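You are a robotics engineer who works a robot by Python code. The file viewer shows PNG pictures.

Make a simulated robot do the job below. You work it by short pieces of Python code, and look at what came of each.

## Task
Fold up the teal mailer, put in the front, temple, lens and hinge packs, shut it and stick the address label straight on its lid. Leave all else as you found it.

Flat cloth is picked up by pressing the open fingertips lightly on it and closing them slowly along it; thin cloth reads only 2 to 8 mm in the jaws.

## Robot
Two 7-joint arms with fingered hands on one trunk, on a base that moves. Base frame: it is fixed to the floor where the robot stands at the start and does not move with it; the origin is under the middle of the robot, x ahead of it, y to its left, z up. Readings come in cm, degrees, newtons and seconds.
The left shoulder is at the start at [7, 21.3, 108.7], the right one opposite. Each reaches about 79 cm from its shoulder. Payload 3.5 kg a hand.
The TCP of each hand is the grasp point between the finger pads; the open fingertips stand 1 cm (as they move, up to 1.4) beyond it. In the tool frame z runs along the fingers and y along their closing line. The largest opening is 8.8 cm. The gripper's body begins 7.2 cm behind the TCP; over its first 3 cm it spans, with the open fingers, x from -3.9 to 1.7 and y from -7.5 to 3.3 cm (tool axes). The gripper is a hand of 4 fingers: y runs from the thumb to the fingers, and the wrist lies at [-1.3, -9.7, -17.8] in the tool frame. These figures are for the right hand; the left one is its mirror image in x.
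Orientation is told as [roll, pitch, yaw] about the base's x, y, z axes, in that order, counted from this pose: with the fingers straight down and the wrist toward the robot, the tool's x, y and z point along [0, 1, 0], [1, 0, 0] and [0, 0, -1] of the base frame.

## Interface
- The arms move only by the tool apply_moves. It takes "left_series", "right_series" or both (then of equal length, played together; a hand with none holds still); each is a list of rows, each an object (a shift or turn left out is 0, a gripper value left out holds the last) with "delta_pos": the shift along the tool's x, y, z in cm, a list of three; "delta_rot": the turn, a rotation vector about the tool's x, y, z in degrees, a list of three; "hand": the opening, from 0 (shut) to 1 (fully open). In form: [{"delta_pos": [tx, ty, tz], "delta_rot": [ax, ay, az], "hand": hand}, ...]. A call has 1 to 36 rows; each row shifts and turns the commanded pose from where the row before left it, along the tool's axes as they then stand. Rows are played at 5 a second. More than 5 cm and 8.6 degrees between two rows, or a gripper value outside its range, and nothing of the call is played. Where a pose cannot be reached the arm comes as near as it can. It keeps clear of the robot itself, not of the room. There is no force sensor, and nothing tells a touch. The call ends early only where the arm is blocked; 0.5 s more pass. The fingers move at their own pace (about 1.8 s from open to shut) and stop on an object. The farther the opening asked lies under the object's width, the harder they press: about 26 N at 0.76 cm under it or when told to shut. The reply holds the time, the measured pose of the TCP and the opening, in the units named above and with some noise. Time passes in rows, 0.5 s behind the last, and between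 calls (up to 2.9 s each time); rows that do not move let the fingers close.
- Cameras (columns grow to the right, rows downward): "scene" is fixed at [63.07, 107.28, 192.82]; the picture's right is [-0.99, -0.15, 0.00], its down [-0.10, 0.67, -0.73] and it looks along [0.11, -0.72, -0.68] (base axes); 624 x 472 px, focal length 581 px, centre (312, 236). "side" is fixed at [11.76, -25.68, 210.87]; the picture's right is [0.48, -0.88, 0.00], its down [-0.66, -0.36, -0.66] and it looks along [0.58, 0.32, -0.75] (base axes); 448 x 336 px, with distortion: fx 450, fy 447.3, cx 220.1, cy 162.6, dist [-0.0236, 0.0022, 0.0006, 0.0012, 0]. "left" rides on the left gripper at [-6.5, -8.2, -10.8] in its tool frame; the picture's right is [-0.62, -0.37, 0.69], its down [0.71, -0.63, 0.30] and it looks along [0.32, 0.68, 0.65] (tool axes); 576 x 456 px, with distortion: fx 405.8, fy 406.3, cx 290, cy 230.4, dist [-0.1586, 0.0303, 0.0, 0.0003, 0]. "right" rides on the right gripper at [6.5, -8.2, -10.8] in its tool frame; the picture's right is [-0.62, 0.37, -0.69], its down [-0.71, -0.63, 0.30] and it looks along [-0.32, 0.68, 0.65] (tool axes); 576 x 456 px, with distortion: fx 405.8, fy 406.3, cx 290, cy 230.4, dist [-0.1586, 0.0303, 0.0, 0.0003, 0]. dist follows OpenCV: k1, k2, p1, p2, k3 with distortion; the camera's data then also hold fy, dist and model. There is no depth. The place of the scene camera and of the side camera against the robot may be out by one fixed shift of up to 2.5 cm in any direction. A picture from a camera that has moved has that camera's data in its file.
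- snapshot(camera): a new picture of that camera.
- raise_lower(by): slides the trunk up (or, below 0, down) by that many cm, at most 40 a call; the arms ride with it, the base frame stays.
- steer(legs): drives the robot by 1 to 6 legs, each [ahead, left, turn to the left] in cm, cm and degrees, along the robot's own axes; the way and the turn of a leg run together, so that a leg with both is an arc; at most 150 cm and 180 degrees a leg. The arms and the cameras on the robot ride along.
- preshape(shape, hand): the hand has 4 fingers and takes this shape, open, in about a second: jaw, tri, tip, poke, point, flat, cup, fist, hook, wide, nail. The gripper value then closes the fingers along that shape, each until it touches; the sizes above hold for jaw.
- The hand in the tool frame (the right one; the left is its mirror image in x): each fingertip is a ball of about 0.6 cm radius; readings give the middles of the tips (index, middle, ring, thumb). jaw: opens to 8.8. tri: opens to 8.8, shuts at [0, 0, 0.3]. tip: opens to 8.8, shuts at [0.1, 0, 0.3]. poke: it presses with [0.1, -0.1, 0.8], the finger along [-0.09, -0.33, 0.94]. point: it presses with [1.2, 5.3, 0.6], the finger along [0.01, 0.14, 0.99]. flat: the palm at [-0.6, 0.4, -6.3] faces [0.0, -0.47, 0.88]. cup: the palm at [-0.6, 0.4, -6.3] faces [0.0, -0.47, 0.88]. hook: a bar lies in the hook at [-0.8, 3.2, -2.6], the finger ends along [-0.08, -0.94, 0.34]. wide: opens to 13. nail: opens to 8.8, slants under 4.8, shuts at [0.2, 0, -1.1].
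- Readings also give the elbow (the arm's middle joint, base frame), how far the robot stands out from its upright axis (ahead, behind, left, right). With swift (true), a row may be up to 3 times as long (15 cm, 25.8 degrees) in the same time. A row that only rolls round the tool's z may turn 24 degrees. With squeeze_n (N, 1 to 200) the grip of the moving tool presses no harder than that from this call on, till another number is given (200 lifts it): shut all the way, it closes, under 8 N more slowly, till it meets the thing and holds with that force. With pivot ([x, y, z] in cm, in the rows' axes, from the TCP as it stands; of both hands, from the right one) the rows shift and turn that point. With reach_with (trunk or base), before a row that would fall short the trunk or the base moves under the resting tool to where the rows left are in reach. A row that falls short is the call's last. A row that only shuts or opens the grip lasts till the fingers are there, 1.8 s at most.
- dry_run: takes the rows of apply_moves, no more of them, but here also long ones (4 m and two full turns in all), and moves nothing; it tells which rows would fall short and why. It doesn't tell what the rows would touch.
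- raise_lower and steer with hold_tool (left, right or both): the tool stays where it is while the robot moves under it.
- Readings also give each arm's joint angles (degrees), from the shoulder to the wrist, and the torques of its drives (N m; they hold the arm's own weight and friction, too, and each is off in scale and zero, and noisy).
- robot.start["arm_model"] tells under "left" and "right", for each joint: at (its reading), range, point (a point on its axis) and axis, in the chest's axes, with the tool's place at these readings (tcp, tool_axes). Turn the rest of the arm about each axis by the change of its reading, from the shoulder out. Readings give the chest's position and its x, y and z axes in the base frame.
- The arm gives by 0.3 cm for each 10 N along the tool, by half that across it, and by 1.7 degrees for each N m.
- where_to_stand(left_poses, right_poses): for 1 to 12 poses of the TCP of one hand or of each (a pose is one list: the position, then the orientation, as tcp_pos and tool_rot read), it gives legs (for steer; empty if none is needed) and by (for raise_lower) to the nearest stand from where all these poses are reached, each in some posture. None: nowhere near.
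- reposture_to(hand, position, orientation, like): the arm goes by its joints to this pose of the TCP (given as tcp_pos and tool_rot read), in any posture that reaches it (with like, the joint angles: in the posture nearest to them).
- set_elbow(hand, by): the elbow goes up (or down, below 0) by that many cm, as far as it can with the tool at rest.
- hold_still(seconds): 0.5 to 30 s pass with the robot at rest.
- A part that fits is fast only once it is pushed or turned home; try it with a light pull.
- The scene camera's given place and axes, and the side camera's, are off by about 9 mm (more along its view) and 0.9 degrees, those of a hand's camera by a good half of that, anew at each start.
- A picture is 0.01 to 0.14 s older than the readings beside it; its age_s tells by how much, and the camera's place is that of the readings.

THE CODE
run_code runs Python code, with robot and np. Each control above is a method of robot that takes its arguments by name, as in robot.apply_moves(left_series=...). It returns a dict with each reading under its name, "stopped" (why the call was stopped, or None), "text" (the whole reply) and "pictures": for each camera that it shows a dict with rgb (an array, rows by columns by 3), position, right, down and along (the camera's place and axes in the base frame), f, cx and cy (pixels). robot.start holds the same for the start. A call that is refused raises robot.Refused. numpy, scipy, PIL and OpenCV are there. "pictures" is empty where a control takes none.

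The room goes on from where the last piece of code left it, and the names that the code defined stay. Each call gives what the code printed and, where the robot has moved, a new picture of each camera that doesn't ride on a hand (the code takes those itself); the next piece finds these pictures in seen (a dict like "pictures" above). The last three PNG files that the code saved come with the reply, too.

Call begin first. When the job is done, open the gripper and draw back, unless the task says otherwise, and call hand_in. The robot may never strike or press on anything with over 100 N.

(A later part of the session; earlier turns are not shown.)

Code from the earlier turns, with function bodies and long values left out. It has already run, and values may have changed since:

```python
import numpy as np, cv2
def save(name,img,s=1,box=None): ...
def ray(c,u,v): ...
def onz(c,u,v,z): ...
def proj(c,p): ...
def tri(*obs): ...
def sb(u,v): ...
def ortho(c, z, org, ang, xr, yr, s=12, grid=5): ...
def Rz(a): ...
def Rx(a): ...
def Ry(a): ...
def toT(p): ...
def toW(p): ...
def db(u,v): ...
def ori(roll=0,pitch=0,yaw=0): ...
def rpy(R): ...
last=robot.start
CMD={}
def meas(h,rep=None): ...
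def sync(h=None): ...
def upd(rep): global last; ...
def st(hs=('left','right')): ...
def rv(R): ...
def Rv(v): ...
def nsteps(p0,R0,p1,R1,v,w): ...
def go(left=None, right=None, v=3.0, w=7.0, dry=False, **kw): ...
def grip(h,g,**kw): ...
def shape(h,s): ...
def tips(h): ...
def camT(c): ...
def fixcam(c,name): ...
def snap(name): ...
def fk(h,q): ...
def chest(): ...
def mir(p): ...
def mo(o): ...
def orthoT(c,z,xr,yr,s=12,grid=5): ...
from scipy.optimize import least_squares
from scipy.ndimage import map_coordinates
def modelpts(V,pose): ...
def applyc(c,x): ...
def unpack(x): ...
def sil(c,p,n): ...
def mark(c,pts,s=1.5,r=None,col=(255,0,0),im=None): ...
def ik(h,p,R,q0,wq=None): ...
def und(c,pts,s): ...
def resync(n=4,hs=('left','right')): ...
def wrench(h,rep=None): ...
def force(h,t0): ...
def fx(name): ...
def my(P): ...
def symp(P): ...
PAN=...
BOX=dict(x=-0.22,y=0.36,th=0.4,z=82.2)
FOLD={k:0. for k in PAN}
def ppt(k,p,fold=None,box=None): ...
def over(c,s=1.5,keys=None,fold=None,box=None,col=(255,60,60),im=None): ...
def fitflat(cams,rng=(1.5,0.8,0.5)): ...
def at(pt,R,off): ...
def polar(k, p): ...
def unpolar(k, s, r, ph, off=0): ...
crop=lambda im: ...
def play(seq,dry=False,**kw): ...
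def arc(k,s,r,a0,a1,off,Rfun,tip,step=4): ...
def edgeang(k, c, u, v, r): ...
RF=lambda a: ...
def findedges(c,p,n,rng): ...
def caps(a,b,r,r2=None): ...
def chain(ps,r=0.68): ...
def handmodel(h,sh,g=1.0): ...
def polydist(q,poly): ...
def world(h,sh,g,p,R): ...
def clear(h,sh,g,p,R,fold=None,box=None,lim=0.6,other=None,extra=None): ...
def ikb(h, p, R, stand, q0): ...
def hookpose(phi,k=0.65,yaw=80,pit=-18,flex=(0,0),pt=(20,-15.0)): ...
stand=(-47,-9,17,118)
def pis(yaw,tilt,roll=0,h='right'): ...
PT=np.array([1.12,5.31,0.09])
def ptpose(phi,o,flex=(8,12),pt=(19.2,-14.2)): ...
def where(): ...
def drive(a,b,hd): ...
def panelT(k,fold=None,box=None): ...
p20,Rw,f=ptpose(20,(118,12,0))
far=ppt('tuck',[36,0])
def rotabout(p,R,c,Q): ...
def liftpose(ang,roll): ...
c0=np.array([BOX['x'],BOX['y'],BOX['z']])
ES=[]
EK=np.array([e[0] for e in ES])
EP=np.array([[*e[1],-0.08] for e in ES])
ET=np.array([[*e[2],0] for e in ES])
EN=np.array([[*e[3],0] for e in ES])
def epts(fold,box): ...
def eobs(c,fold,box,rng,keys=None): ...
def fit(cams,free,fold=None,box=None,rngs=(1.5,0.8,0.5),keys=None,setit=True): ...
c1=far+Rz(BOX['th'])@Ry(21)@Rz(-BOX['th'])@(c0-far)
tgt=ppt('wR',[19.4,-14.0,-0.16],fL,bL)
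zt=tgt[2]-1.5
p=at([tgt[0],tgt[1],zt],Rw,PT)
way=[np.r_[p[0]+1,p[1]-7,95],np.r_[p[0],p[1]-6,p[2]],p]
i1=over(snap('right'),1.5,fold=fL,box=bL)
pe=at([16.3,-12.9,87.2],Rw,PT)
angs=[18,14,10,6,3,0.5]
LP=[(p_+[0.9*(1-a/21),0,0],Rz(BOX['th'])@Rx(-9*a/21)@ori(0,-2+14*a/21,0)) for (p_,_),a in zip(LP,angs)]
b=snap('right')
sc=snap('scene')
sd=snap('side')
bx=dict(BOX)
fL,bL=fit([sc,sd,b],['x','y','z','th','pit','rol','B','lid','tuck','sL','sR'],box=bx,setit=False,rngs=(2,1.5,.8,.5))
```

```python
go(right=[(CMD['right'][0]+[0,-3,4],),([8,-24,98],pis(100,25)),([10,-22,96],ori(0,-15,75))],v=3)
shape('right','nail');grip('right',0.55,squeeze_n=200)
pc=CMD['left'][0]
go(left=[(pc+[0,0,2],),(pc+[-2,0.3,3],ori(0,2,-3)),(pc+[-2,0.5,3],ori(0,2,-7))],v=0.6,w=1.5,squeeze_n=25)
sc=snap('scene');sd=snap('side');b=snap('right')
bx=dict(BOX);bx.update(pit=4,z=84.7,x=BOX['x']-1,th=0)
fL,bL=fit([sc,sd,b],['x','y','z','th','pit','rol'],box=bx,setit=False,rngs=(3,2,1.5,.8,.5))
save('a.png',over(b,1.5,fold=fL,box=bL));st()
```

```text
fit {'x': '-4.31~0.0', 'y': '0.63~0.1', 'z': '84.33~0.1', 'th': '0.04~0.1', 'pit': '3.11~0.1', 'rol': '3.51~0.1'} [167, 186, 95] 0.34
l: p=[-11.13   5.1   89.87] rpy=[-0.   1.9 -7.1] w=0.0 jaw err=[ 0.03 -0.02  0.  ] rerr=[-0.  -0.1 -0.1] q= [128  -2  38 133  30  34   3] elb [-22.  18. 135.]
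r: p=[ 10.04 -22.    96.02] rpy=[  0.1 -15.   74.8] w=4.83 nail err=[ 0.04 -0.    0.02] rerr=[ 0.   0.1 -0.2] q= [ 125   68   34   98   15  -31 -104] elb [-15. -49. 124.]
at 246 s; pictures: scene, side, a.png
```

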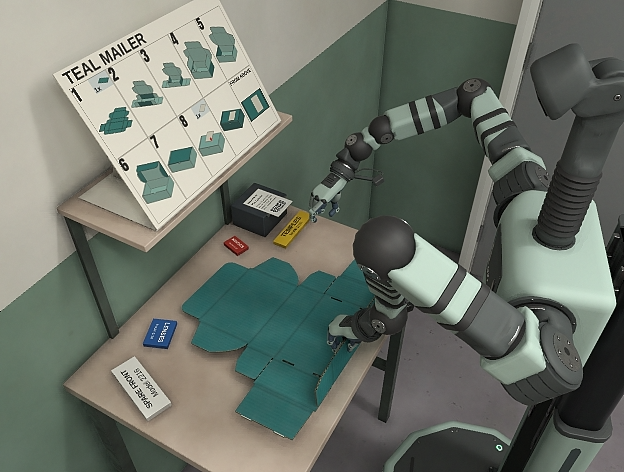

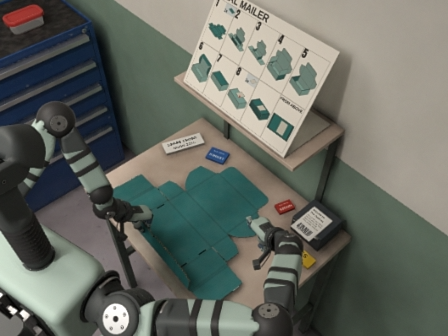

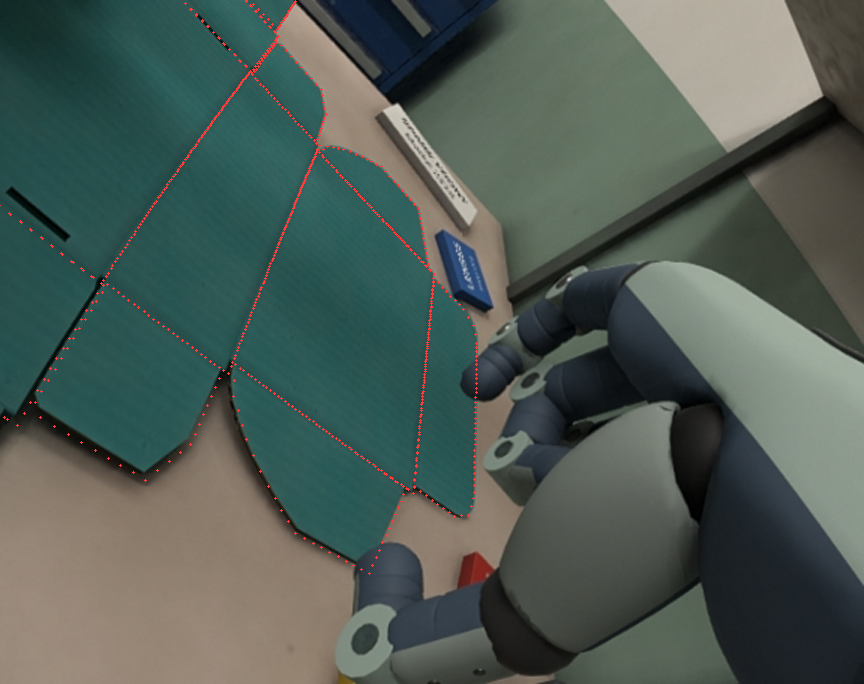

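```python
far=np.array([31.6,0.6,82.2]);pc=CMD['left'][0].copy()
def lp2(ang,roll,yaw=-6):
    p,_=rotabout(pc,np.eye(3),far,Ry(ang-4.4));return (p,Rz(yaw)@Rx(roll)@ori(0,2+ang*0.5,0))
go(left=[lp2(8,-3),lp2(12,-6),lp2(15,-7)],v=0.8)
sc=snap('scene');sd=snap('side');b=snap('right')
c1=far+Ry(15)@np.array([-36,0,0]);bx.update(x=c1[0],y=c1[1],z=c1[2],pit=15,rol=-1,th=0)
fL,bL=fit([sc,sd,b],['x','y','z','th','pit','rol','B','lid','sR'],box=bx,setit=False,rngs=(2,1.5,.8,.5))
TB=np.array(last['right_fingertips'][3])
tgt=ppt('wR',[21.2,-15.7,-0.16],fL,bL);print(tgt,TB)
Rk=ori(0,-27,85)
p=at(tgt+[0,0,-1.1],Rk,TB)
way=[np.r_[p[0]-2,p[1]-4,94],np.r_[p[0],p[1]-3.2,p[2]],p]
for i in range(2):
    for t in np.linspace(0,1,5): print(way[i]*(1-t)+way[i+1]*t,clear('right','nail',.55,way[i]*(1-t)+way[i+1]*t,Rk,fL,bL,lim=1))
```

```text
fit {'x': '-3.23~0.0', 'y': '0.56~0.1', 'z': '91.37~0.1', 'th': '-0.39~0.1', 'pit': '16.63~0.4', 'rol': '-0.91~0.1', 'B': '1.98~1.1', 'lid': '0.38~0.9', 'sR': '0.33~0.6'} [184, 178, 61] 0.11
[ 17.15 -15.27  85.89] [-0.04 -3.1  -1.13]
[ 15.4  -16.01  94.  ] 
[ 15.9  -15.81  91.8 ] 
[ 16.4  -15.61  89.59] 
[ 16.9  -15.41  87.39] 
[ 17.4  -15.21  85.19] index/wR:0.7 middle/wR:0.9
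[ 17.4  -15.21  85.19] index/wR:0.7 middle/wR:0.9
[ 17.4  -14.41  85.19] index/wR:0.7 thumb/wR:0.7 middle/wR:1.0
[ 17.4  -13.61  85.19] thumb/wR:0.4 index/wR:0.8 middle/wR:1.0
[ 17.4  -12.81  85.19] thumb/wR:0.4 index/lid:0.8 index/wR:0.8 thenar/wR:0.9 middle/wR:1.0
[ 17.4  -12.01  85.19] thumb/wR:-0.1 thenar/wR:0.4 index/lid:0.8 index/wR:0.8 middle/wR:1.0
at 249 s; pictures: scene, side
```

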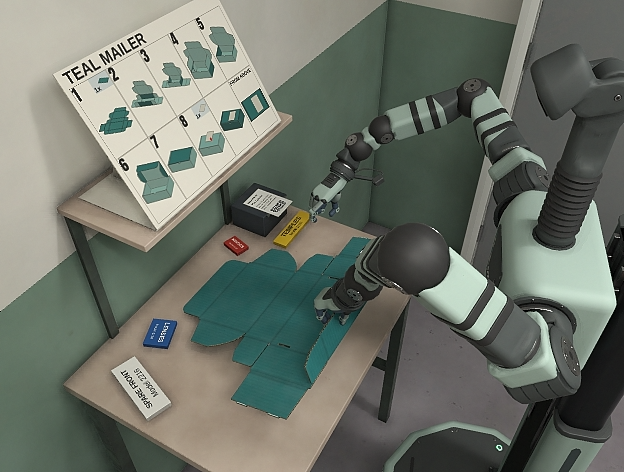

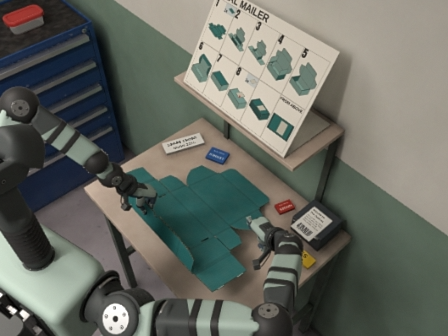

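```python
way[2]=way[2]+[0,-0.1,0]
go(right=[(w_,Rk) for w_ in way[:2]],v=2)
go(right=(way[2],Rk),v=0.8)
i1=over(snap('right'),1.5,fold=fL,box=bL)
pe=at([16.9,-15.1,83.7],Rk,TB);p=way[2]
angs=[13,11,9,7,5,3,1.5,0.2];LP=[lp2(a,-7*a/15,-6*a/15-1) for a in angs]
go(left=LP,right=[(p+(pe-p)*min(1,(15-a)/8),Rk) for a in angs],v=0.8)
st()
b=snap('right');sc=snap('scene');sd=snap('side')
bx=dict(BOX);bx.update(pit=-3,z=82.6,x=-4.2,th=0,rol=-1,y=0.5)
fL,bL=fit([sc,sd,b],['x','y','z','th','pit','rol','B','lid','wR'],box=bx,setit=False,rngs=(2,1.5,.8,.5))
save('a.png',np.hstack([i1,over(b,1.5,fold=fL,box=bL)]))
print(ppt('wR',[21.2,-15.7,-0.16],fL,bL),tips('right')[3])
```

```text
l: p=[-11.51   5.19  86.63] rpy=[-0.5  2.  -0.9] w=0.0 jaw err=[ 0.1   0.07 -0.08] rerr=[-0.4 -0.1  0.2] q= [122  -8  36 130  34  39  15] elb [-20.  16. 132.]
r: p=[ 17.17 -11.98  83.95] rpy=[  0.1 -26.8  84.9] w=4.84 nail err=[ 0.03 -0.14 -0.15] rerr=[-0.2  0.1 -0.1] q= [ 76  39  57  50 -19 -50 -96] elb [ -7. -37. 111.]
fit {'x': '-4.58~0.0', 'y': '0.78~0.1', 'z': '82.78~0.1', 'th': '1.14~0.1', 'pit': '-1.66~0.7', 'rol': '-0.43~0.2', 'B': '2.53~1.2', 'lid': '0.50~1.0', 'wR': '-0.32~2.9'} [154, 147, 35] 0.17
[ 16.9  -14.49  83.98] [ 16.92 -15.24  83.56]
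at 256 s; pictures: scene, side, a.png
```

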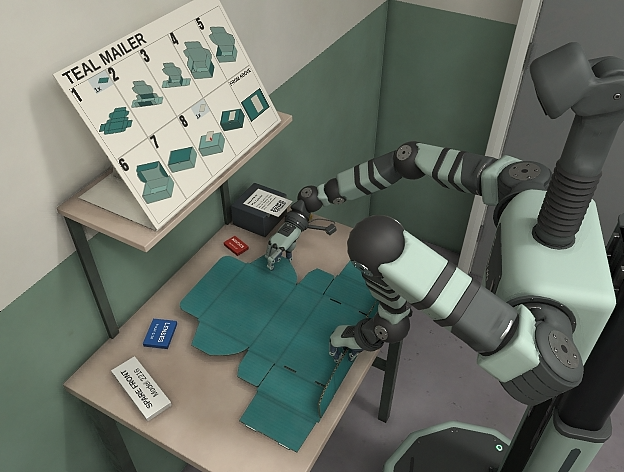

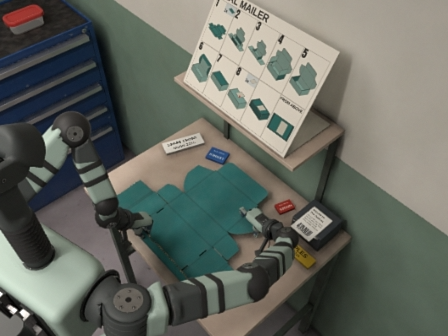

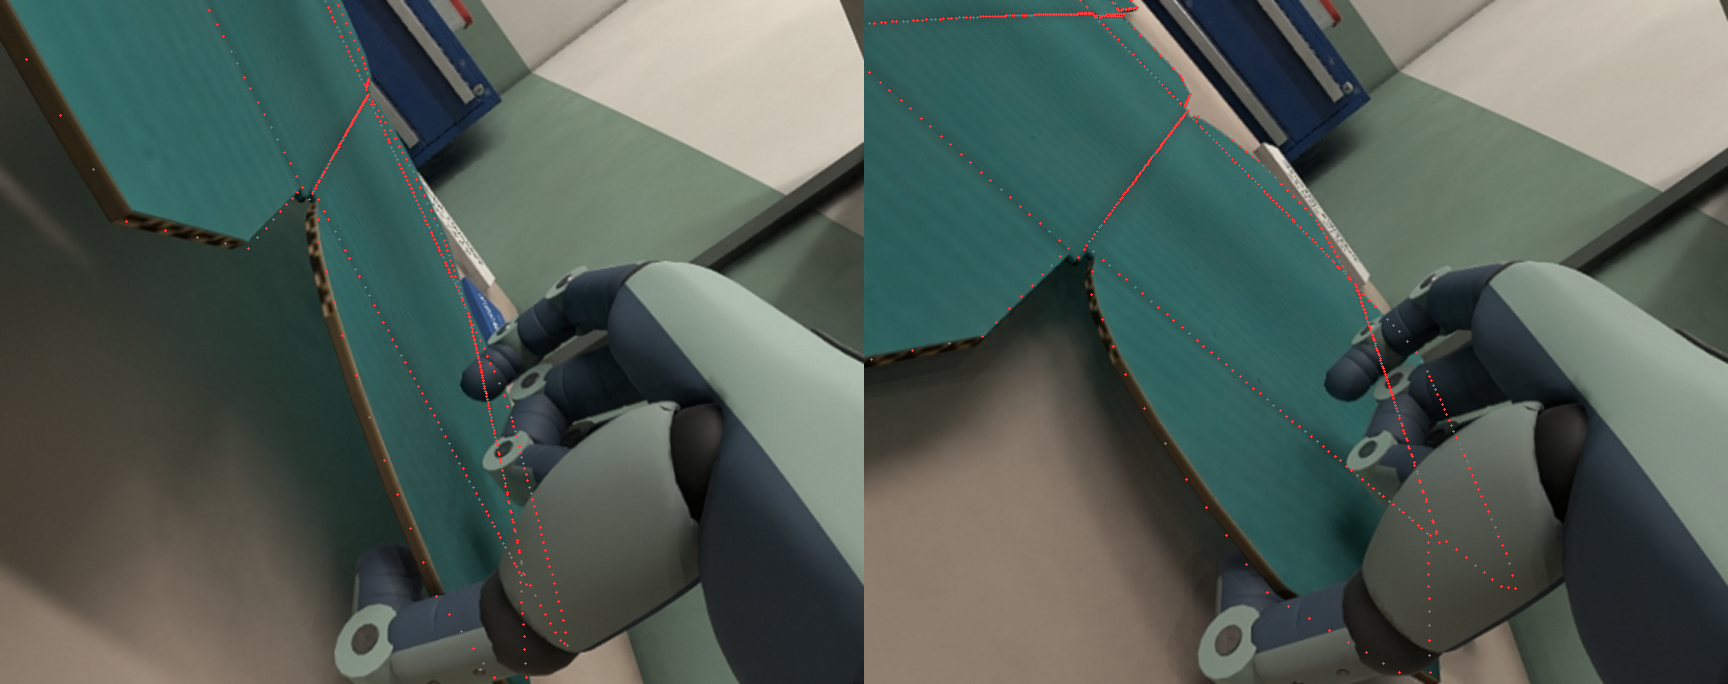

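```python
go(right=(CMD['right'][0]+[0,0.35,0],),v=0.3)
grip('left',0.5,squeeze_n=200)
go(left=[(CMD['left'][0]+[0.4,0,7],),([-4,8,96],ori(0,0,-40),1.0),([-2.5,6,90],ori(0,0,-85))],v=3)
go(left=([-2.5,6,84.6],),v=2)
tl=wrench('left')[1];tr=wrench('right')[1]
go(left=([-2.5,6,82.0],),v=0.4)
st();print(force('left',tl))
b=snap('right');sc=snap('scene');sd=snap('side');a=snap('left')
BOX.update(x=-4.5,y=0.8,th=1.1,pit=0,rol=0,z=82.2);FOLD['B']=7
fit([sc,sd,b,a],['x','y','th','B','lid','wR','F'])
save('a.png',np.hstack([over(a),over(b)]))
Rk_,tk_=panelT('wR');print((tips('right')[3]-tk_)@Rk_)
```

```text
l: p=[-2.25  6.09 83.05] rpy=[  0.6  -1.6 -85.3] w=7.94 jaw err=[0.25 0.09 1.05] rerr=[-1.5 -0.7 -0.3] q= [104   8  26  84 -12 -29 -96] elb [-19.  25. 123.]
r: p=[ 16.95 -11.32  84.23] rpy=[  0.  -26.8  84.9] w=4.9 nail err=[-0.19  0.16  0.13] rerr=[-0.2  0.  -0.1] q= [ 76  39  57  49 -19 -50 -95] elb [ -7. -36. 111.]
[-3.38  3.85 20.77]
fit {'x': '-4.67~0.0', 'y': '0.78~0.0', 'th': '1.99~0.1', 'B': '5.82~0.3', 'lid': '1.07~0.5', 'wR': '-6.71~9.8', 'F': '76.75~0.9'} [191, 190, 47, 21] 0.19
[ 20.9  -16.03   0.72]
at 268 s; pictures: scene, side, a.png
```

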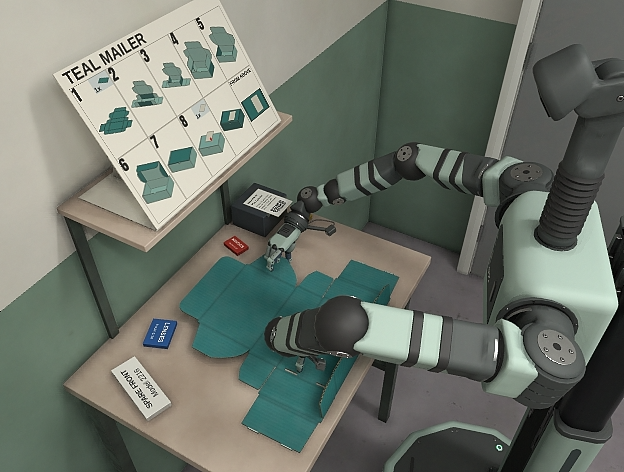

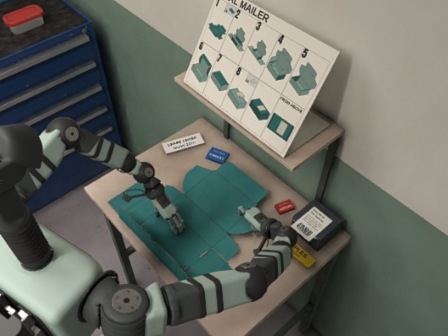

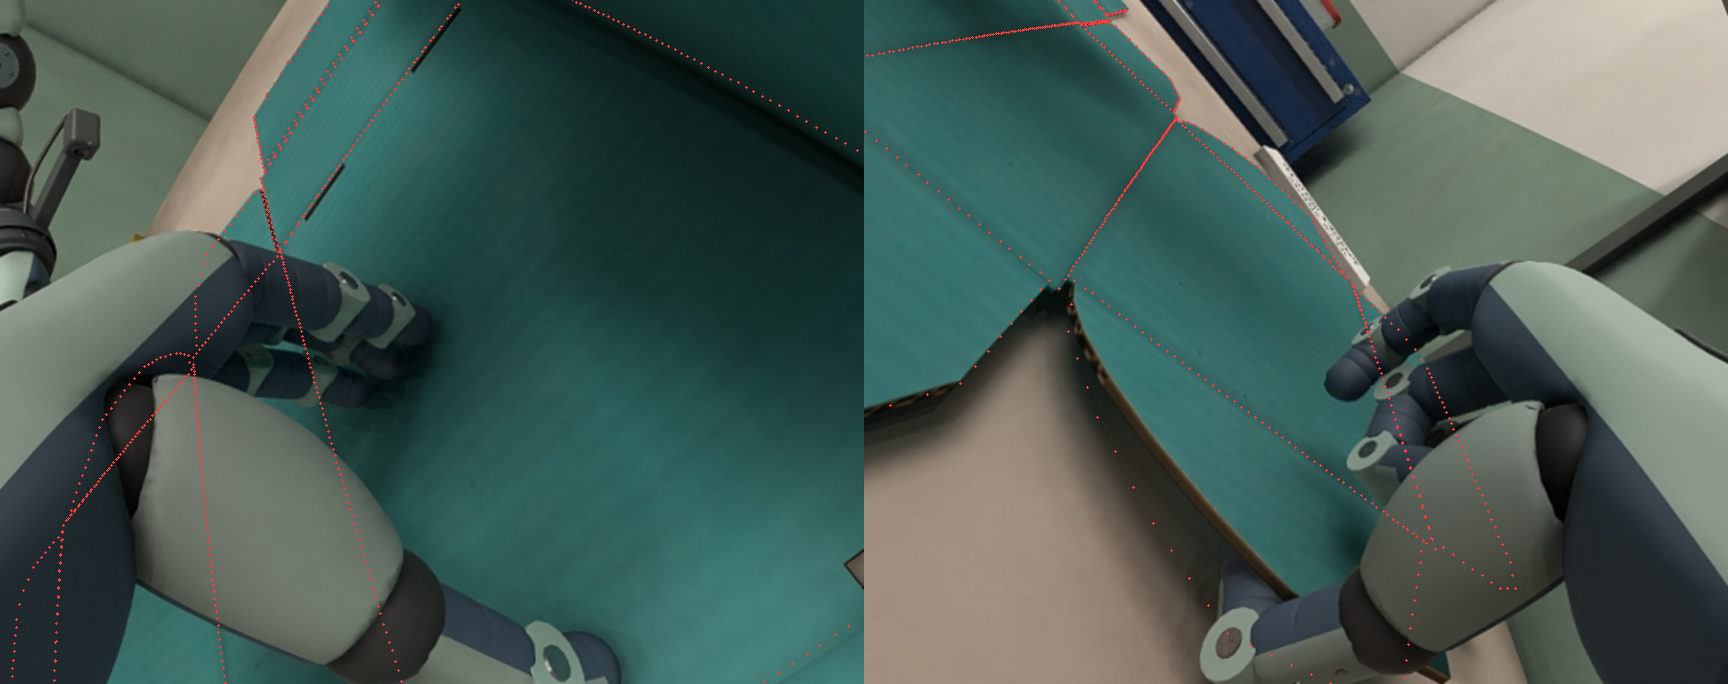

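```python
FOLD.update(wR=0,lid=0)
def hk(phi):
    fl=min(phi,30)/30
    return hookpose(phi,k=0.62,yaw=83-5*fl,pit=-27+7*fl,flex=(7*fl,12*fl),pt=(21.0,-15.7+0.25*fl))
for phi in [8,20,40,60,80]:
    p,R,f=hk(phi);print(phi,p,clear('right','nail',.55,p,R,f,other=('left','jaw',1,*meas('left'))))
print(go(right=[hk(a)[:2] for a in np.arange(8,81,4)],dry=True)[:100])
go(right=[hk(a)[:2] for a in np.arange(8,41,2.5)],v=1.0)
st(['right']);print(force('right',tr))
FOLD.update(hk(40)[2])
b=snap('right');sc=snap('scene');sd=snap('side')
fit([sc,sd,b],['x','y','th','B','lid','wR','F'])
save('a.png',over(b))
```

```text
8 [ 17.09 -10.88  84.09] thumb/wR:-0.3
20 [ 16.3  -10.85  87.42] thumb/wR:-0.4
40 [ 13.51 -10.87  91.84] thumb/wR:-0.5 ring/wR:0.5
60 [  9.65 -11.01  94.7 ] thumb/wR:-0.5 ring/wR:-0.0 middle/wR:0.4 thenar/wR:0.5
80 [  5.06 -11.17  96.08] ring/wR:-0.5 thumb/wR:-0.5 middle/wR:0.1 index/lid:0.4 thenar/wR:0.4
every row is in reach
right fingertips at the last pose, as now bent (base frame): [[75.6, 13.5, 97.
r: p=[ 13.27 -10.96  91.95] rpy=[-27.  -22.8  90.1] w=4.84 nail err=[-0.16 -0.08  0.03] rerr=[-0.3 -0.2  0. ] q= [ 101   56   43   98  -13  -10 -120] elb [-10. -45. 120.]
[ -5.58 -13.89   8.43]
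fit {'x': '-4.67~0.0', 'y': '0.75~0.0', 'th': '1.99~0.1', 'B': '29.95~0.5', 'lid': '13.30~0.9', 'wR': '32.63~6.2', 'F': '76.90~0.9'} [176, 195, 15] 0.21
at 276 s; pictures: scene, side, a.png
```

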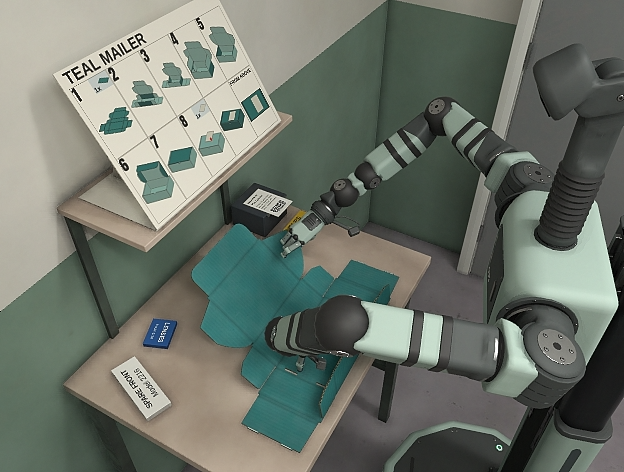

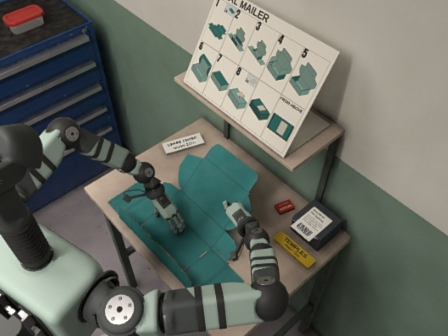

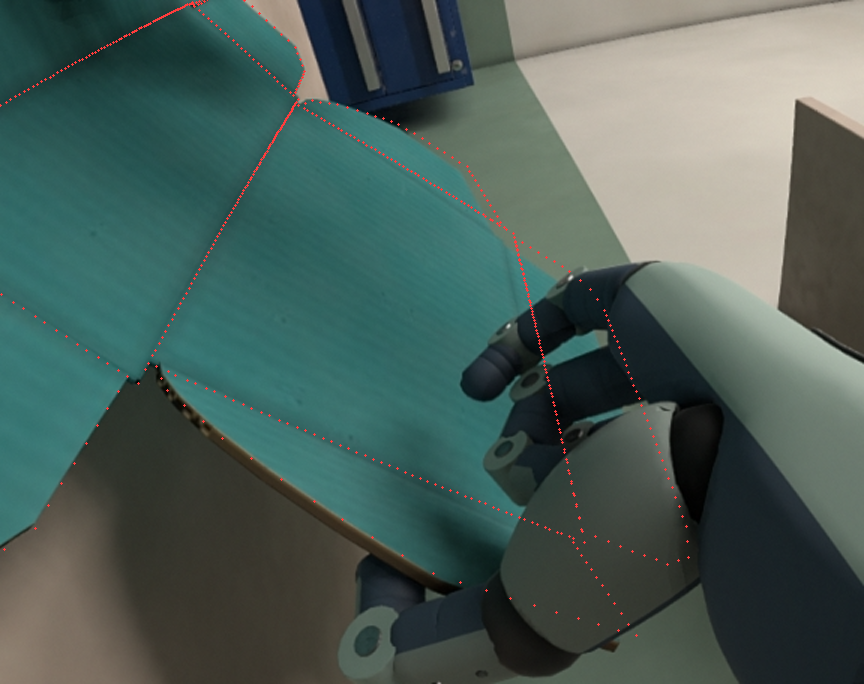

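```python
def hk2(phi,lid,w=35,d=3.2,pit=-40,k=0.55,yaw=80):
    f={**FOLD,'B':phi,'lid':lid,'wR':w};R=Rz(BOX['th'])@Ry(-k*(phi+lid))@ori(0,pit,yaw)
    return at(ppt('wR',[21.0,-10.7-d,-0.8],f),R,TB),R,f
for phi,lid in [(34,14),(50,17),(70,20),(85,22)]:
    p,R,f=hk2(phi,lid);print(phi,p,clear('right','nail',.55,p,R,f,other=('left','jaw',1,*meas('left'))),'|',clear('left','jaw',1,*meas('left'),f,lim=1))
pth=[hk2(a,np.interp(a,[34,50,70,85],[14,17,20,22]))[:2] for a in np.arange(34,86,3)]
print(go(right=pth,dry=True)[:200])
go(right=pth[0],v=0.5,w=3)
go(right=pth[1:7],v=1)
FOLD.update(hk2(52,17)[2])
b=snap('right');sc=snap('scene');sd=snap('side')
fit([sc,sd,b],['x','y','th','B','lid','wR'])
save('a.png',over(b));st(['right'])
```

```text
34 [12.46 -9.38 92.91] thenar/wR:-0.5 thumb/wR:-0.1 | thumb/base:-0.1 middle/base:0.0 thumb/table:0.0 index/base:0.1 index/table:0.2 middle/table:0.2 ring/base:0.3 ring/table:0.5 thumb/sL:0.8
50 [ 8.94 -9.51 95.16] thenar/wR:-0.5 thumb/wR:-0.1 ring/wR:0.2 | thumb/base:-0.1 middle/base:0.0 thumb/table:0.0 index/base:0.1 index/table:0.2 middle/table:0.2 ring/base:0.3 ring/table:0.5 thumb/sL:0.8
70 [ 3.98 -9.68 96.37] thenar/wR:-0.5 ring/wR:-0.4 thumb/wR:-0.1 middle/wR:0.6 | thumb/base:-0.1 middle/base:0.0 thumb/table:0.0 index/base:0.1 index/table:0.2 middle/table:0.2 ring/base:0.3 ring/table:0.5 thumb/sL:0.8
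85 [ 0.19 -9.81 96.07] ring/wR:-0.7 thenar/wR:-0.4 thumb/wR:-0.1 middle/wR:0.2 palm/wR:0.5 | wrist/wL:-3.0 wrist/lid:-1.1 thumb/base:-0.1 middle/base:0.0 thumb/table:0.0 index/base:0.1 index/table:0.2 middle/table:0.2 ring/base:0.3 palm/lid:0.4 ring/table:0.5 thumb/sL:0.8 palm/wL:0.9
every row is in reach
right fingertips at the last pose, as now bent (base frame): [[70.3, 16.0, 97.7], [68.7, 11.8, 97.8], [68.7, 10.8, 98.9], [71.5, 10.7, 95.0]]
fit {'x': '-4.64~0.0', 'y': '0.74~0.1', 'th': '1.97~0.1', 'B': '42.83~0.8', 'lid': '23.47~1.2', 'wR': '35.00~15.0'} [127, 164, 3] 0.19
r: p=[ 8.37 -9.49 95.36] rpy=[-48.7 -36.  112.9] w=4.88 nail err=[-0.1   0.03 -0.  ] rerr=[-0.   0.  -0.2] q= [  91   61   44  101  -38  -22 -137] elb [-11. -46. 117.]
at 284 s; pictures: scene, side, a.png
```

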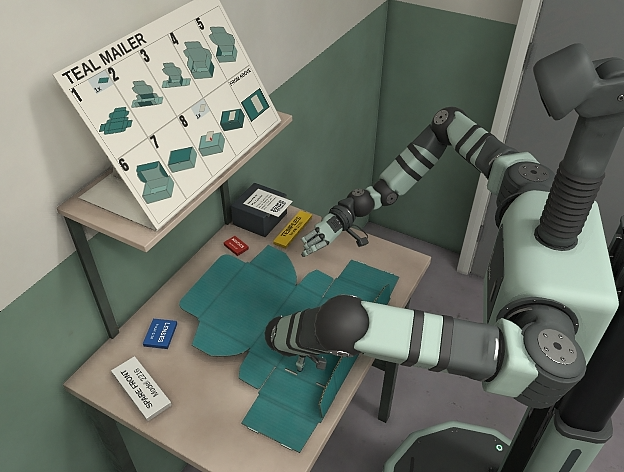

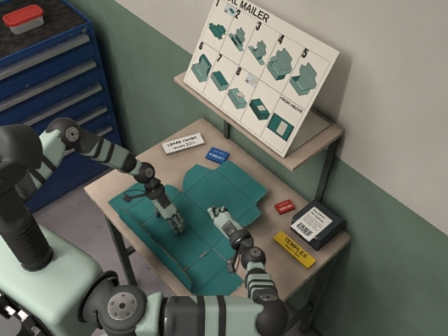

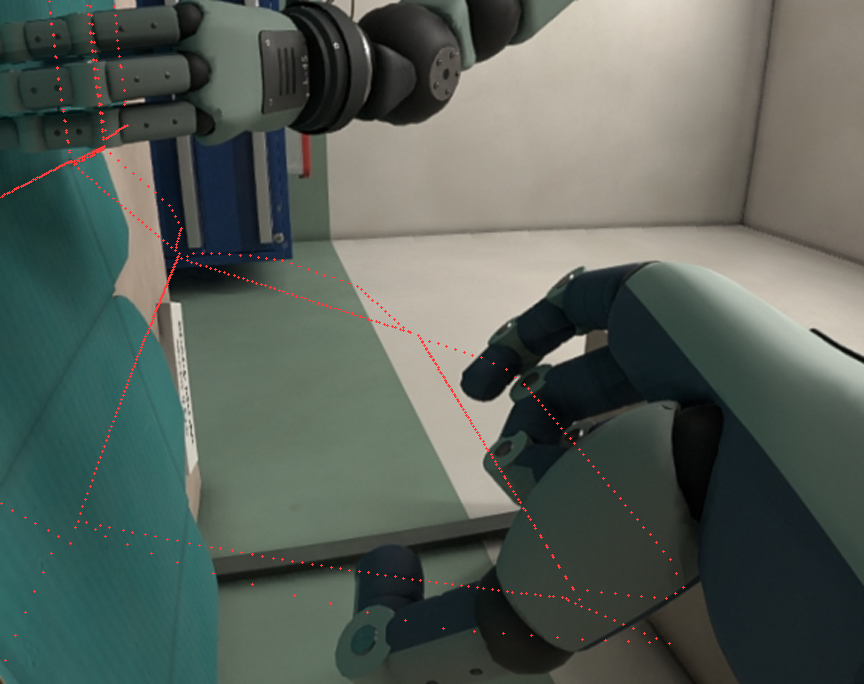

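```python
go(right=[([10,-20,95],ori(0,-20,80)),([17,-20,88],ori(0,-15,70))],v=3)
b=snap('right');sc=snap('scene');sd=snap('side')
FOLD.update(B=3,lid=0,wR=10)
fit([sc,sd,b],['x','y','th','B','lid','wR','F'])
save('a.png',over(b,2));st()
```

```text
fit {'x': '-4.64~0.0', 'y': '0.74~0.0', 'th': '2.03~0.1', 'B': '10.47~0.8', 'lid': '-3.21~1.2', 'wR': '17.61~7.7', 'F': '76.73~0.9'} [197, 197, 17] 0.18
l: p=[-2.31  5.94 83.14] rpy=[  0.7  -1.6 -85.3] w=7.72 jaw err=[ 0.19 -0.06  1.14] rerr=[-1.5 -0.8 -0.3] q= [104   8  26  83 -12 -29 -96] elb [-19.  25. 123.]
r: p=[ 16.88 -20.09  87.83] rpy=[  0.2 -14.9  69.9] w=4.88 nail err=[-0.12 -0.09 -0.17] rerr=[-0.   0.2 -0. ] q= [ 98  54  43  75  -2 -32 -96] elb [ -9. -43. 119.]
at 291 s; pictures: scene, side, a.png
```

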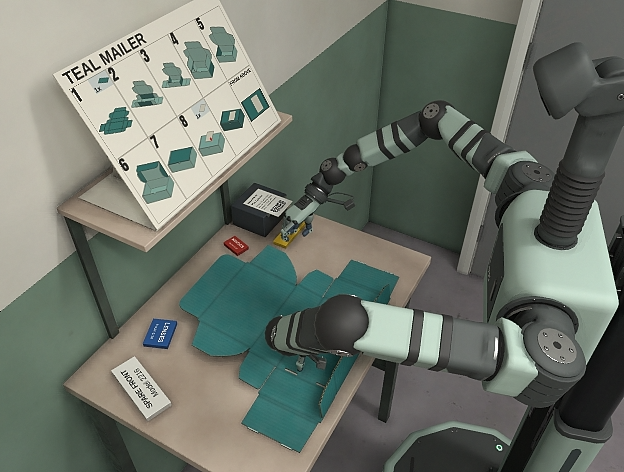

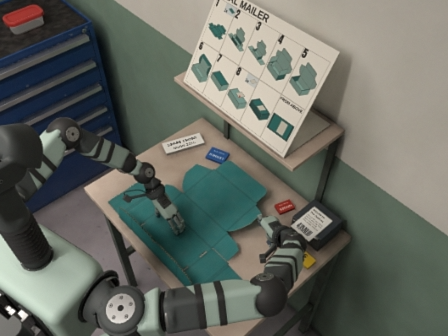

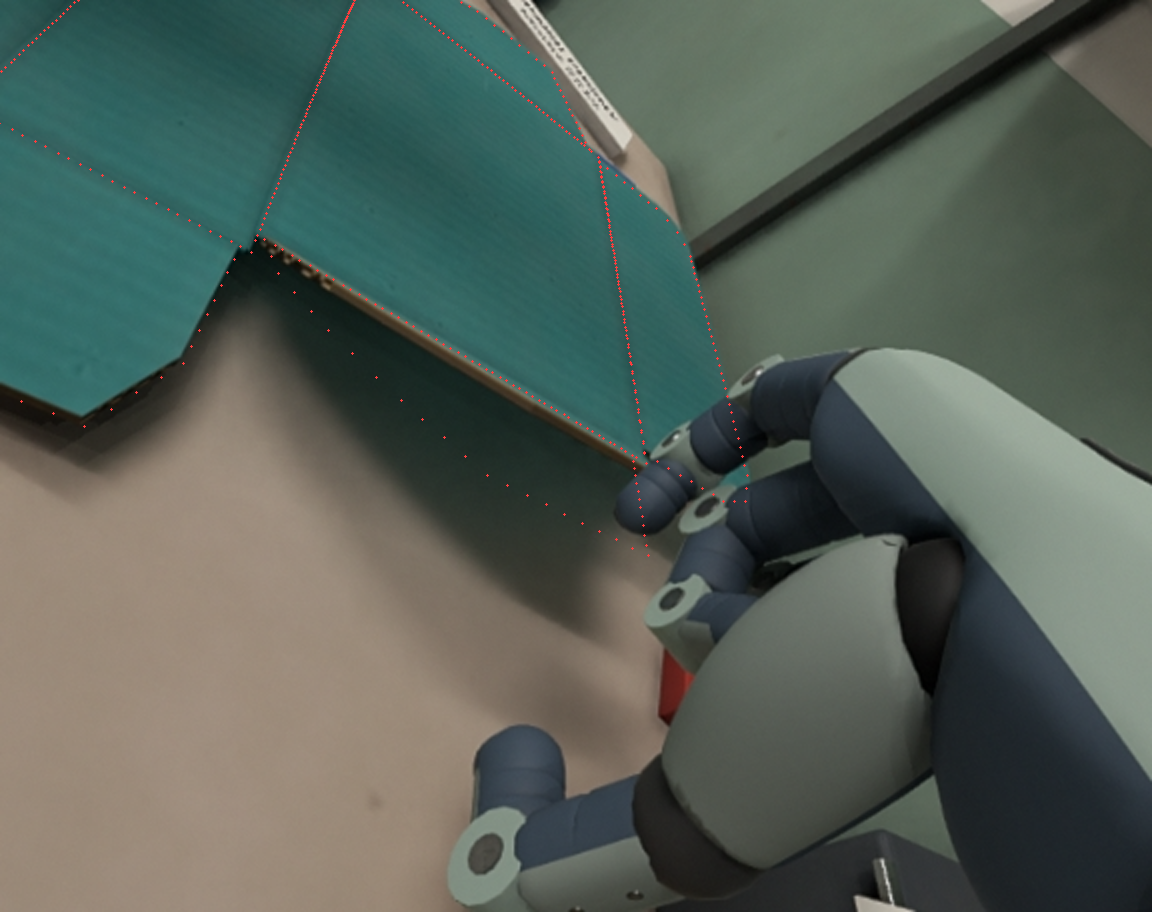

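```python
FOLD.update(wR=31)
go(right=([16,-26,92],ori(0,-15,85)),v=3)
shape('right','flat');FT=np.array(last['right_fingertips']);print(FT)
TF=FT[3]
def flatR(phi): return Rz(BOX['th'])@ori(0,np.interp(phi,[0,60,110,150],[-16,-16,-10,0]),np.interp(phi,[0,40,90,150],[85,90,95,90]))
def flatpose(phi,r,lid,bb=-8.0):
    f={**FOLD,'B':phi,'lid':lid};R=flatR(phi)
    q=ppt('lid' if r>7.3 else 'B',[7.5+r,bb,-0.82],f)
    return at(q,R,TF),R,f
Lp=np.array([-6.0,-4,83.2]);LR=ori(0,-20,-20)
q=last['right_joint angles']
for phi,r,lid in [(22,11,3),(40,9.5,10),(60,8.5,10),(90,8,6),(105,7,0),(120,6.5,0),(135,6.5,0),(150,6.5,0)]:
    p,R,f=flatpose(phi,r,lid);q,e,w=ikb('right',p,R,stand,q)
    print(phi,p,q,e,clear('right','flat',1,p,R,f,other=('left','jaw',0,Lp,LR) if phi<125 else None),'| L',clear('left','jaw',0,Lp+[0,0,.8],LR,f) if phi<140 else '')
print(ikb('left',Lp,LR,stand,last['left_joint angles']),ikb('left',Lp+[-8,6,10],LR,stand,last['left_joint angles']))
for bb in(-14,-11,-8):
    p=at([19,bb,82.95],flatR(0),FT[1]);print(bb,p,clear('right','flat',1,p,flatR(0)))
```

```text
[[ 0.87  7.85 -1.81]
 [-0.89  8.61 -1.26]
 [-2.69  7.53 -1.3 ]
 [ 4.23  4.42 -4.02]]
22 [17.82 -9.78 80.67] [  76.   28.   54.   37.   -6.  -54. -102.] 0.0 palm/wR:-0.8 index/lid:-0.6 palm/lid:-0.6 index/wR:-0.3 middle/lid:-0.3 middle/wR:-0.2 thenar/wR:-0.0 thumb/lid:-0.0 thumb/wR:-0.0 thenar/lid:0.2 | L 
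40 [15.11 -9.71 82.97] [  84.   35.   50.   56.   -4.  -47. -103.] 0.0 thumb/lid:0.6 | L 
60 [12.41 -9.65 84.29] [  90.   39.   48.   67.   -3.  -43. -105.] 0.0  | L 
90 [ 8.5  -9.87 85.41] [  98.   42.   43.   81.    2.  -37. -108.] 0.0  | L 
105 [  6.69 -10.19  84.41] [  99.   43.   42.   87.    3.  -31. -109.] 0.0  | L 
120 [  5.12 -10.59  83.68] [ 100.   44.   40.   92.    5.  -26. -108.] 0.0  | L 
135 [  3.59 -11.03  83.08] [ 102.   44.   39.   97.    8.  -20. -107.] 0.0 thumb/B:0.5 | L palm/lid:-1.1 index/lid:-0.7 middle/lid:-0.7 ring/lid:-0.7 wrist/lid:0.2 wrist/tuck:0.4
150 [  2.31 -11.44  82.14] [ 103.   43.   38.  100.   11.  -15. -106.] 0.0 index/B:-0.4 middle/B:0.1 middle/base:0.3 thumb/B:0.4 middle/table:0.5 | L 
(array([ 85.,  13.,  47., 117., -11.,  62., -76.]), 0.0, array([ 29.,   3., -21.])) (array([123., -19.,   1., 140., -63.,  60., -63.]), 3.11, array([ 26.,  11., -13.]))
-14 [ 17.7  -21.87  79.37] ring/table:-0.1 middle/table:-0.0 index/table:0.4
-11 [ 17.7  -18.87  79.37] ring/table:-0.1 middle/table:-0.0 index/table:0.4
-8 [ 17.7  -15.87  79.37] ring/table:-0.1 middle/table:-0.0 middle/wR:0.0 index/lid:0.1 index/wR:0.1 middle/lid:0.2 palm/wR:0.3 thumb/wR:0.3 index/table:0.4
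at 296 s; pictures: scene, side
```

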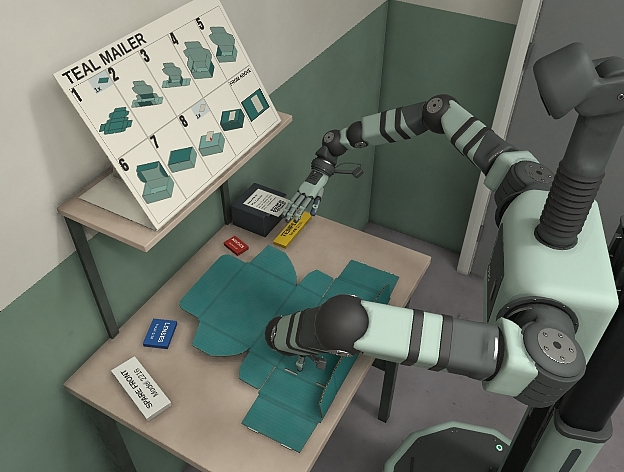

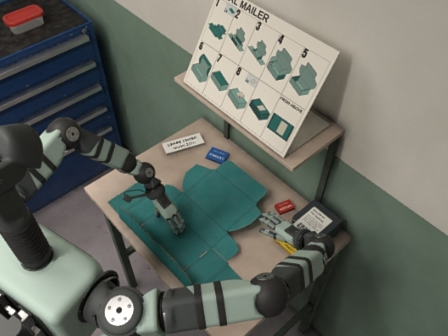

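```python
go(left=([-2.5,6,92],),v=2)
grip('left',0.03)
Lp=np.array([-5.8,-2.5,82.3]);LR=ori(0,-15,-25)
print(go(left=[([-4,1,91],ori(0,-10,-35)),(Lp+[0,0,3],LR),(Lp,LR)],dry=True)[:300])
go(left=[([-4,1,91],ori(0,-10,-35)),(Lp+[0,0,3],LR)],v=2)
go(left=(Lp+[0,0,1.4],LR),v=1);tl=wrench('left')[1]
go(left=(Lp,LR),v=0.4);st(['left']);print(force('left',tl),tips('left'))
R=flatR(0);pin=lambda bb,z=83.1:at([19,bb,z],R,FT[1])
go(right=[(pin(-20,88),R),(pin(-18,83.6),R),(pin(-12,83.15),R)],v=2)
print(tips('right'))
b=snap('right');save('a.png',over(b))
```

```text
every row is in reach
left fingertips at the last pose, as now bent (base frame): [[68.8, 21.9, 82.2], [69.8, 22.9, 82.2], [71.0, 23.7, 82.4], [68.5, 22.9, 82.1]]
l: p=[-6.04 -2.45 83.38] rpy=[ -0.3 -15.6 -24.9] w=0.36 jaw err=[-0.24  0.05  1.08] rerr=[-0.5 -0.4  0. ] q= [ 98   5  36 116  -5  52 -56] elb [-18.  23. 121.]
[-7.51  2.6  19.85] [[-5.48 -3.18 83.29]
 [-4.99 -1.87 83.26]
 [-4.28 -0.67 83.49]
 [-6.36 -2.2  83.17]]
[[ 17.23 -12.72  83.61]
 [ 19.05 -11.84  83.46]
 [ 20.81 -12.7   83.71]
 [ 14.42 -16.18  84.66]]
at 311 s; pictures: scene, side, a.png
```

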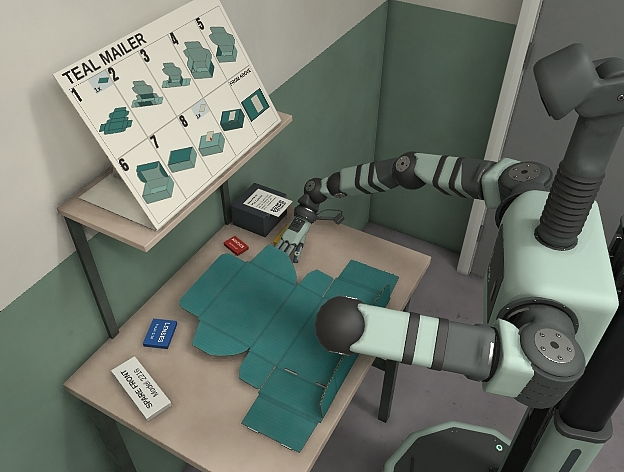

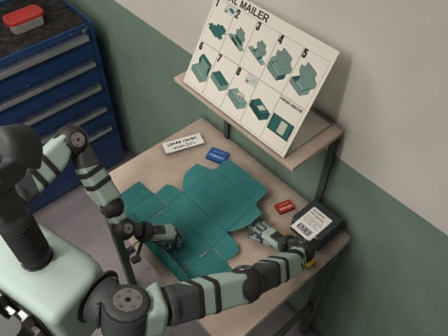

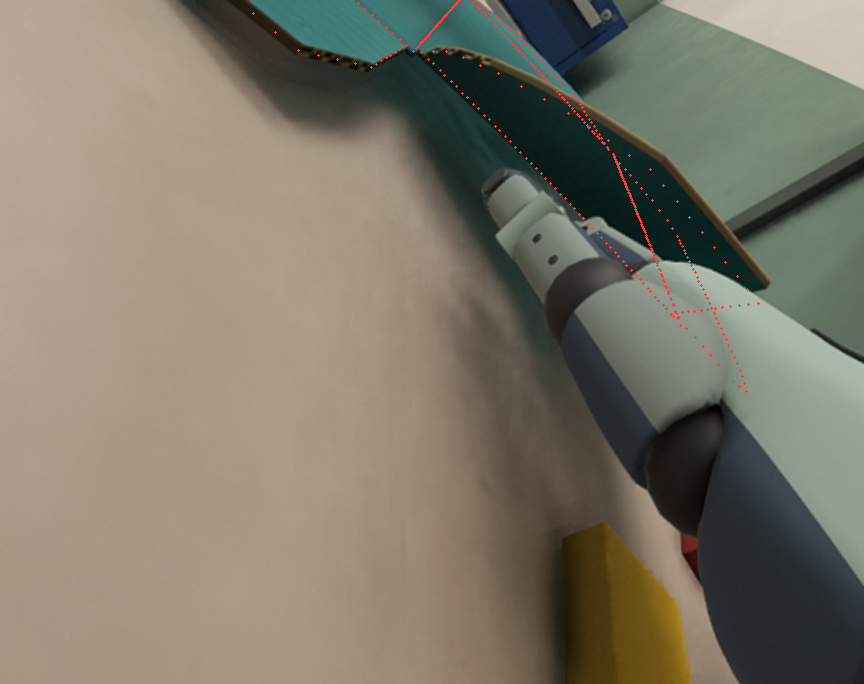

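```python
FOLD['wR']=38
tr=wrench('right')[1]
go(right=[(pin(-11,82.75),R),(pin(-8.3,82.75),R)],v=0.7)
print(tips('right'),force('right',tr))
go(right=[(pin(-7.8,85.0),R),(pin(-5,86.3)-[1,0,0],R)],v=0.7)
print(tips('right'),force('right',tr))
b=snap('right');i1=over(b)
sched=lambda a:(np.interp(a,[22,40,60,90,105,120],[11,9.8,8.8,8,7,6.5]),np.interp(a,[22,40,60,90,105],[5,10,10,6,0]))
go(right=[flatpose(a,*sched(a))[:2] for a in np.arange(30,61,5)],v=1)
FOLD.update(B=60,lid=10)
b=snap('right');sc=snap('scene');sd=snap('side')
fit([sc,sd,b],['x','y','th','B','lid','wR','F'])
save('a.png',np.hstack([i1,over(b)]));st();print(last['right_fingertips'])
```

```text
[[ 17.18  -8.93  83.36]
 [ 19.    -8.05  83.21]
 [ 20.77  -8.91  83.46]
 [ 14.37 -12.39  84.41]] [-0.2  -0.55 -0.22]
[[16.25 -5.94 86.96]
 [18.14 -5.17 86.73]
 [19.91 -6.03 86.97]
 [13.57 -9.55 87.77]] [  0.18 -10.18   0.32]
fit {'x': '-5.35~0.0', 'y': '1.40~0.1', 'th': '10.31~0.2', 'B': '54.33~0.8', 'lid': '17.88~1.1', 'wR': '44.79~1.3', 'F': '82.26~0.7'} [92, 87, 7] 0.23
l: p=[-5.8  -2.24 83.52] rpy=[  0.3 -15.3 -24.9] w=0.31 jaw err=[-0.    0.26  1.22] rerr=[ 0.1 -0.4  0.2] q= [100   6  37 116  -4  52 -55] elb [-18.  23. 121.]
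r: p=[12.65 -9.9  84.88] rpy=[  0.8 -17.3  93.7] w=0.0 flat err=[ 0.14 -0.25  0.31] rerr=[ 1.2  0.9 -0.1] q= [  88   38   47   64   -6  -46 -103] elb [ -6. -36. 116.]
[[0.94, 8.19, -2.14], [-0.86, 8.88, -1.6], [-2.67, 8.21, -2.05], [4.24, 4.47, -4.1]]
at 317 s; pictures: scene, side, a.png
```

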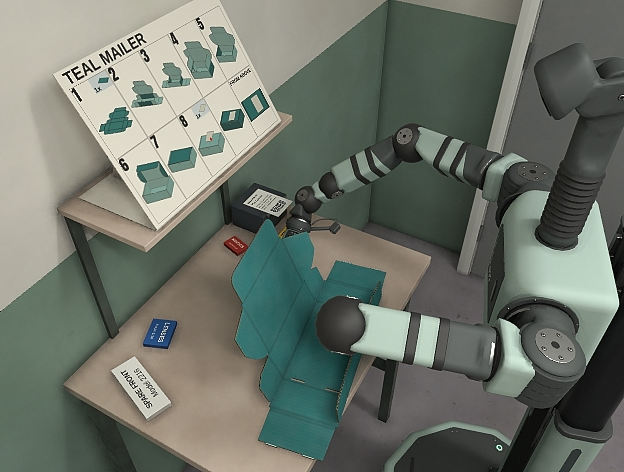

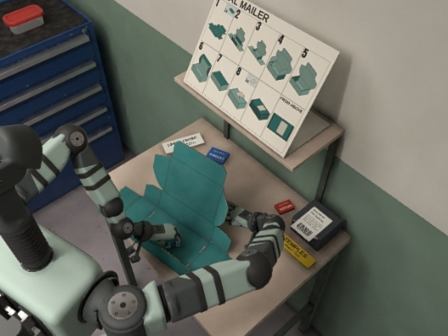

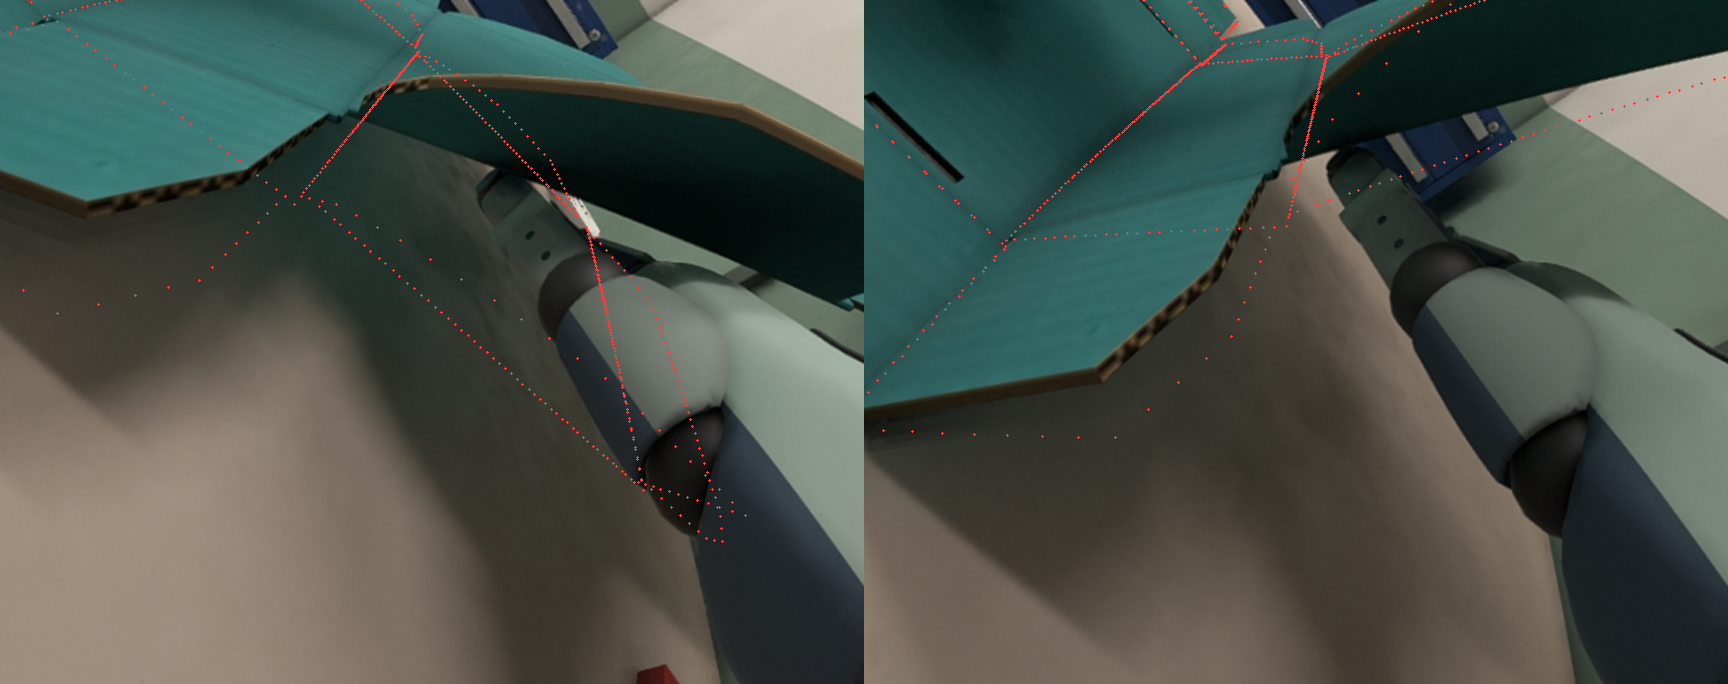

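```python
a=snap('left')
fit([sc,sd,b],['x','y','z','th','pit','rol','B','lid','wR','F','sL'],rngs=(2.5,2,1.5,1,.6,.5))
def views(sc,sd,keys=None):
    return np.hstack([over(sc,3,keys)[630:1410,480:1320],over(sd,4,keys)[500:1280,380:1220]])
save('a.png',views(sc,sd));save('b.png',np.hstack([over(a),over(b)]))
Rk_,tk_=panelT('lid');print((tips('right')-tk_)@Rk_)
```

```text
fit {'x': '-5.36~0.0', 'y': '1.51~0.1', 'z': '82.16~0.1', 'th': '11.12~0.1', 'pit': '0.48~0.6', 'rol': '0.13~0.2', 'B': '66.54~0.6', 'lid': '2.73~0.9', 'wR': '35.09~1.8', 'F': '71.64~1.9', 'sL': '0.29~0.5'} [113, 122, 14] 0.19
[[ 17.2   -7.41  -4.47]
 [ 17.57  -6.83  -6.35]
 [ 18.38  -7.82  -7.86]
 [ 16.59 -11.1   -0.65]]
at 317 s; pictures: a.png, b.png
```

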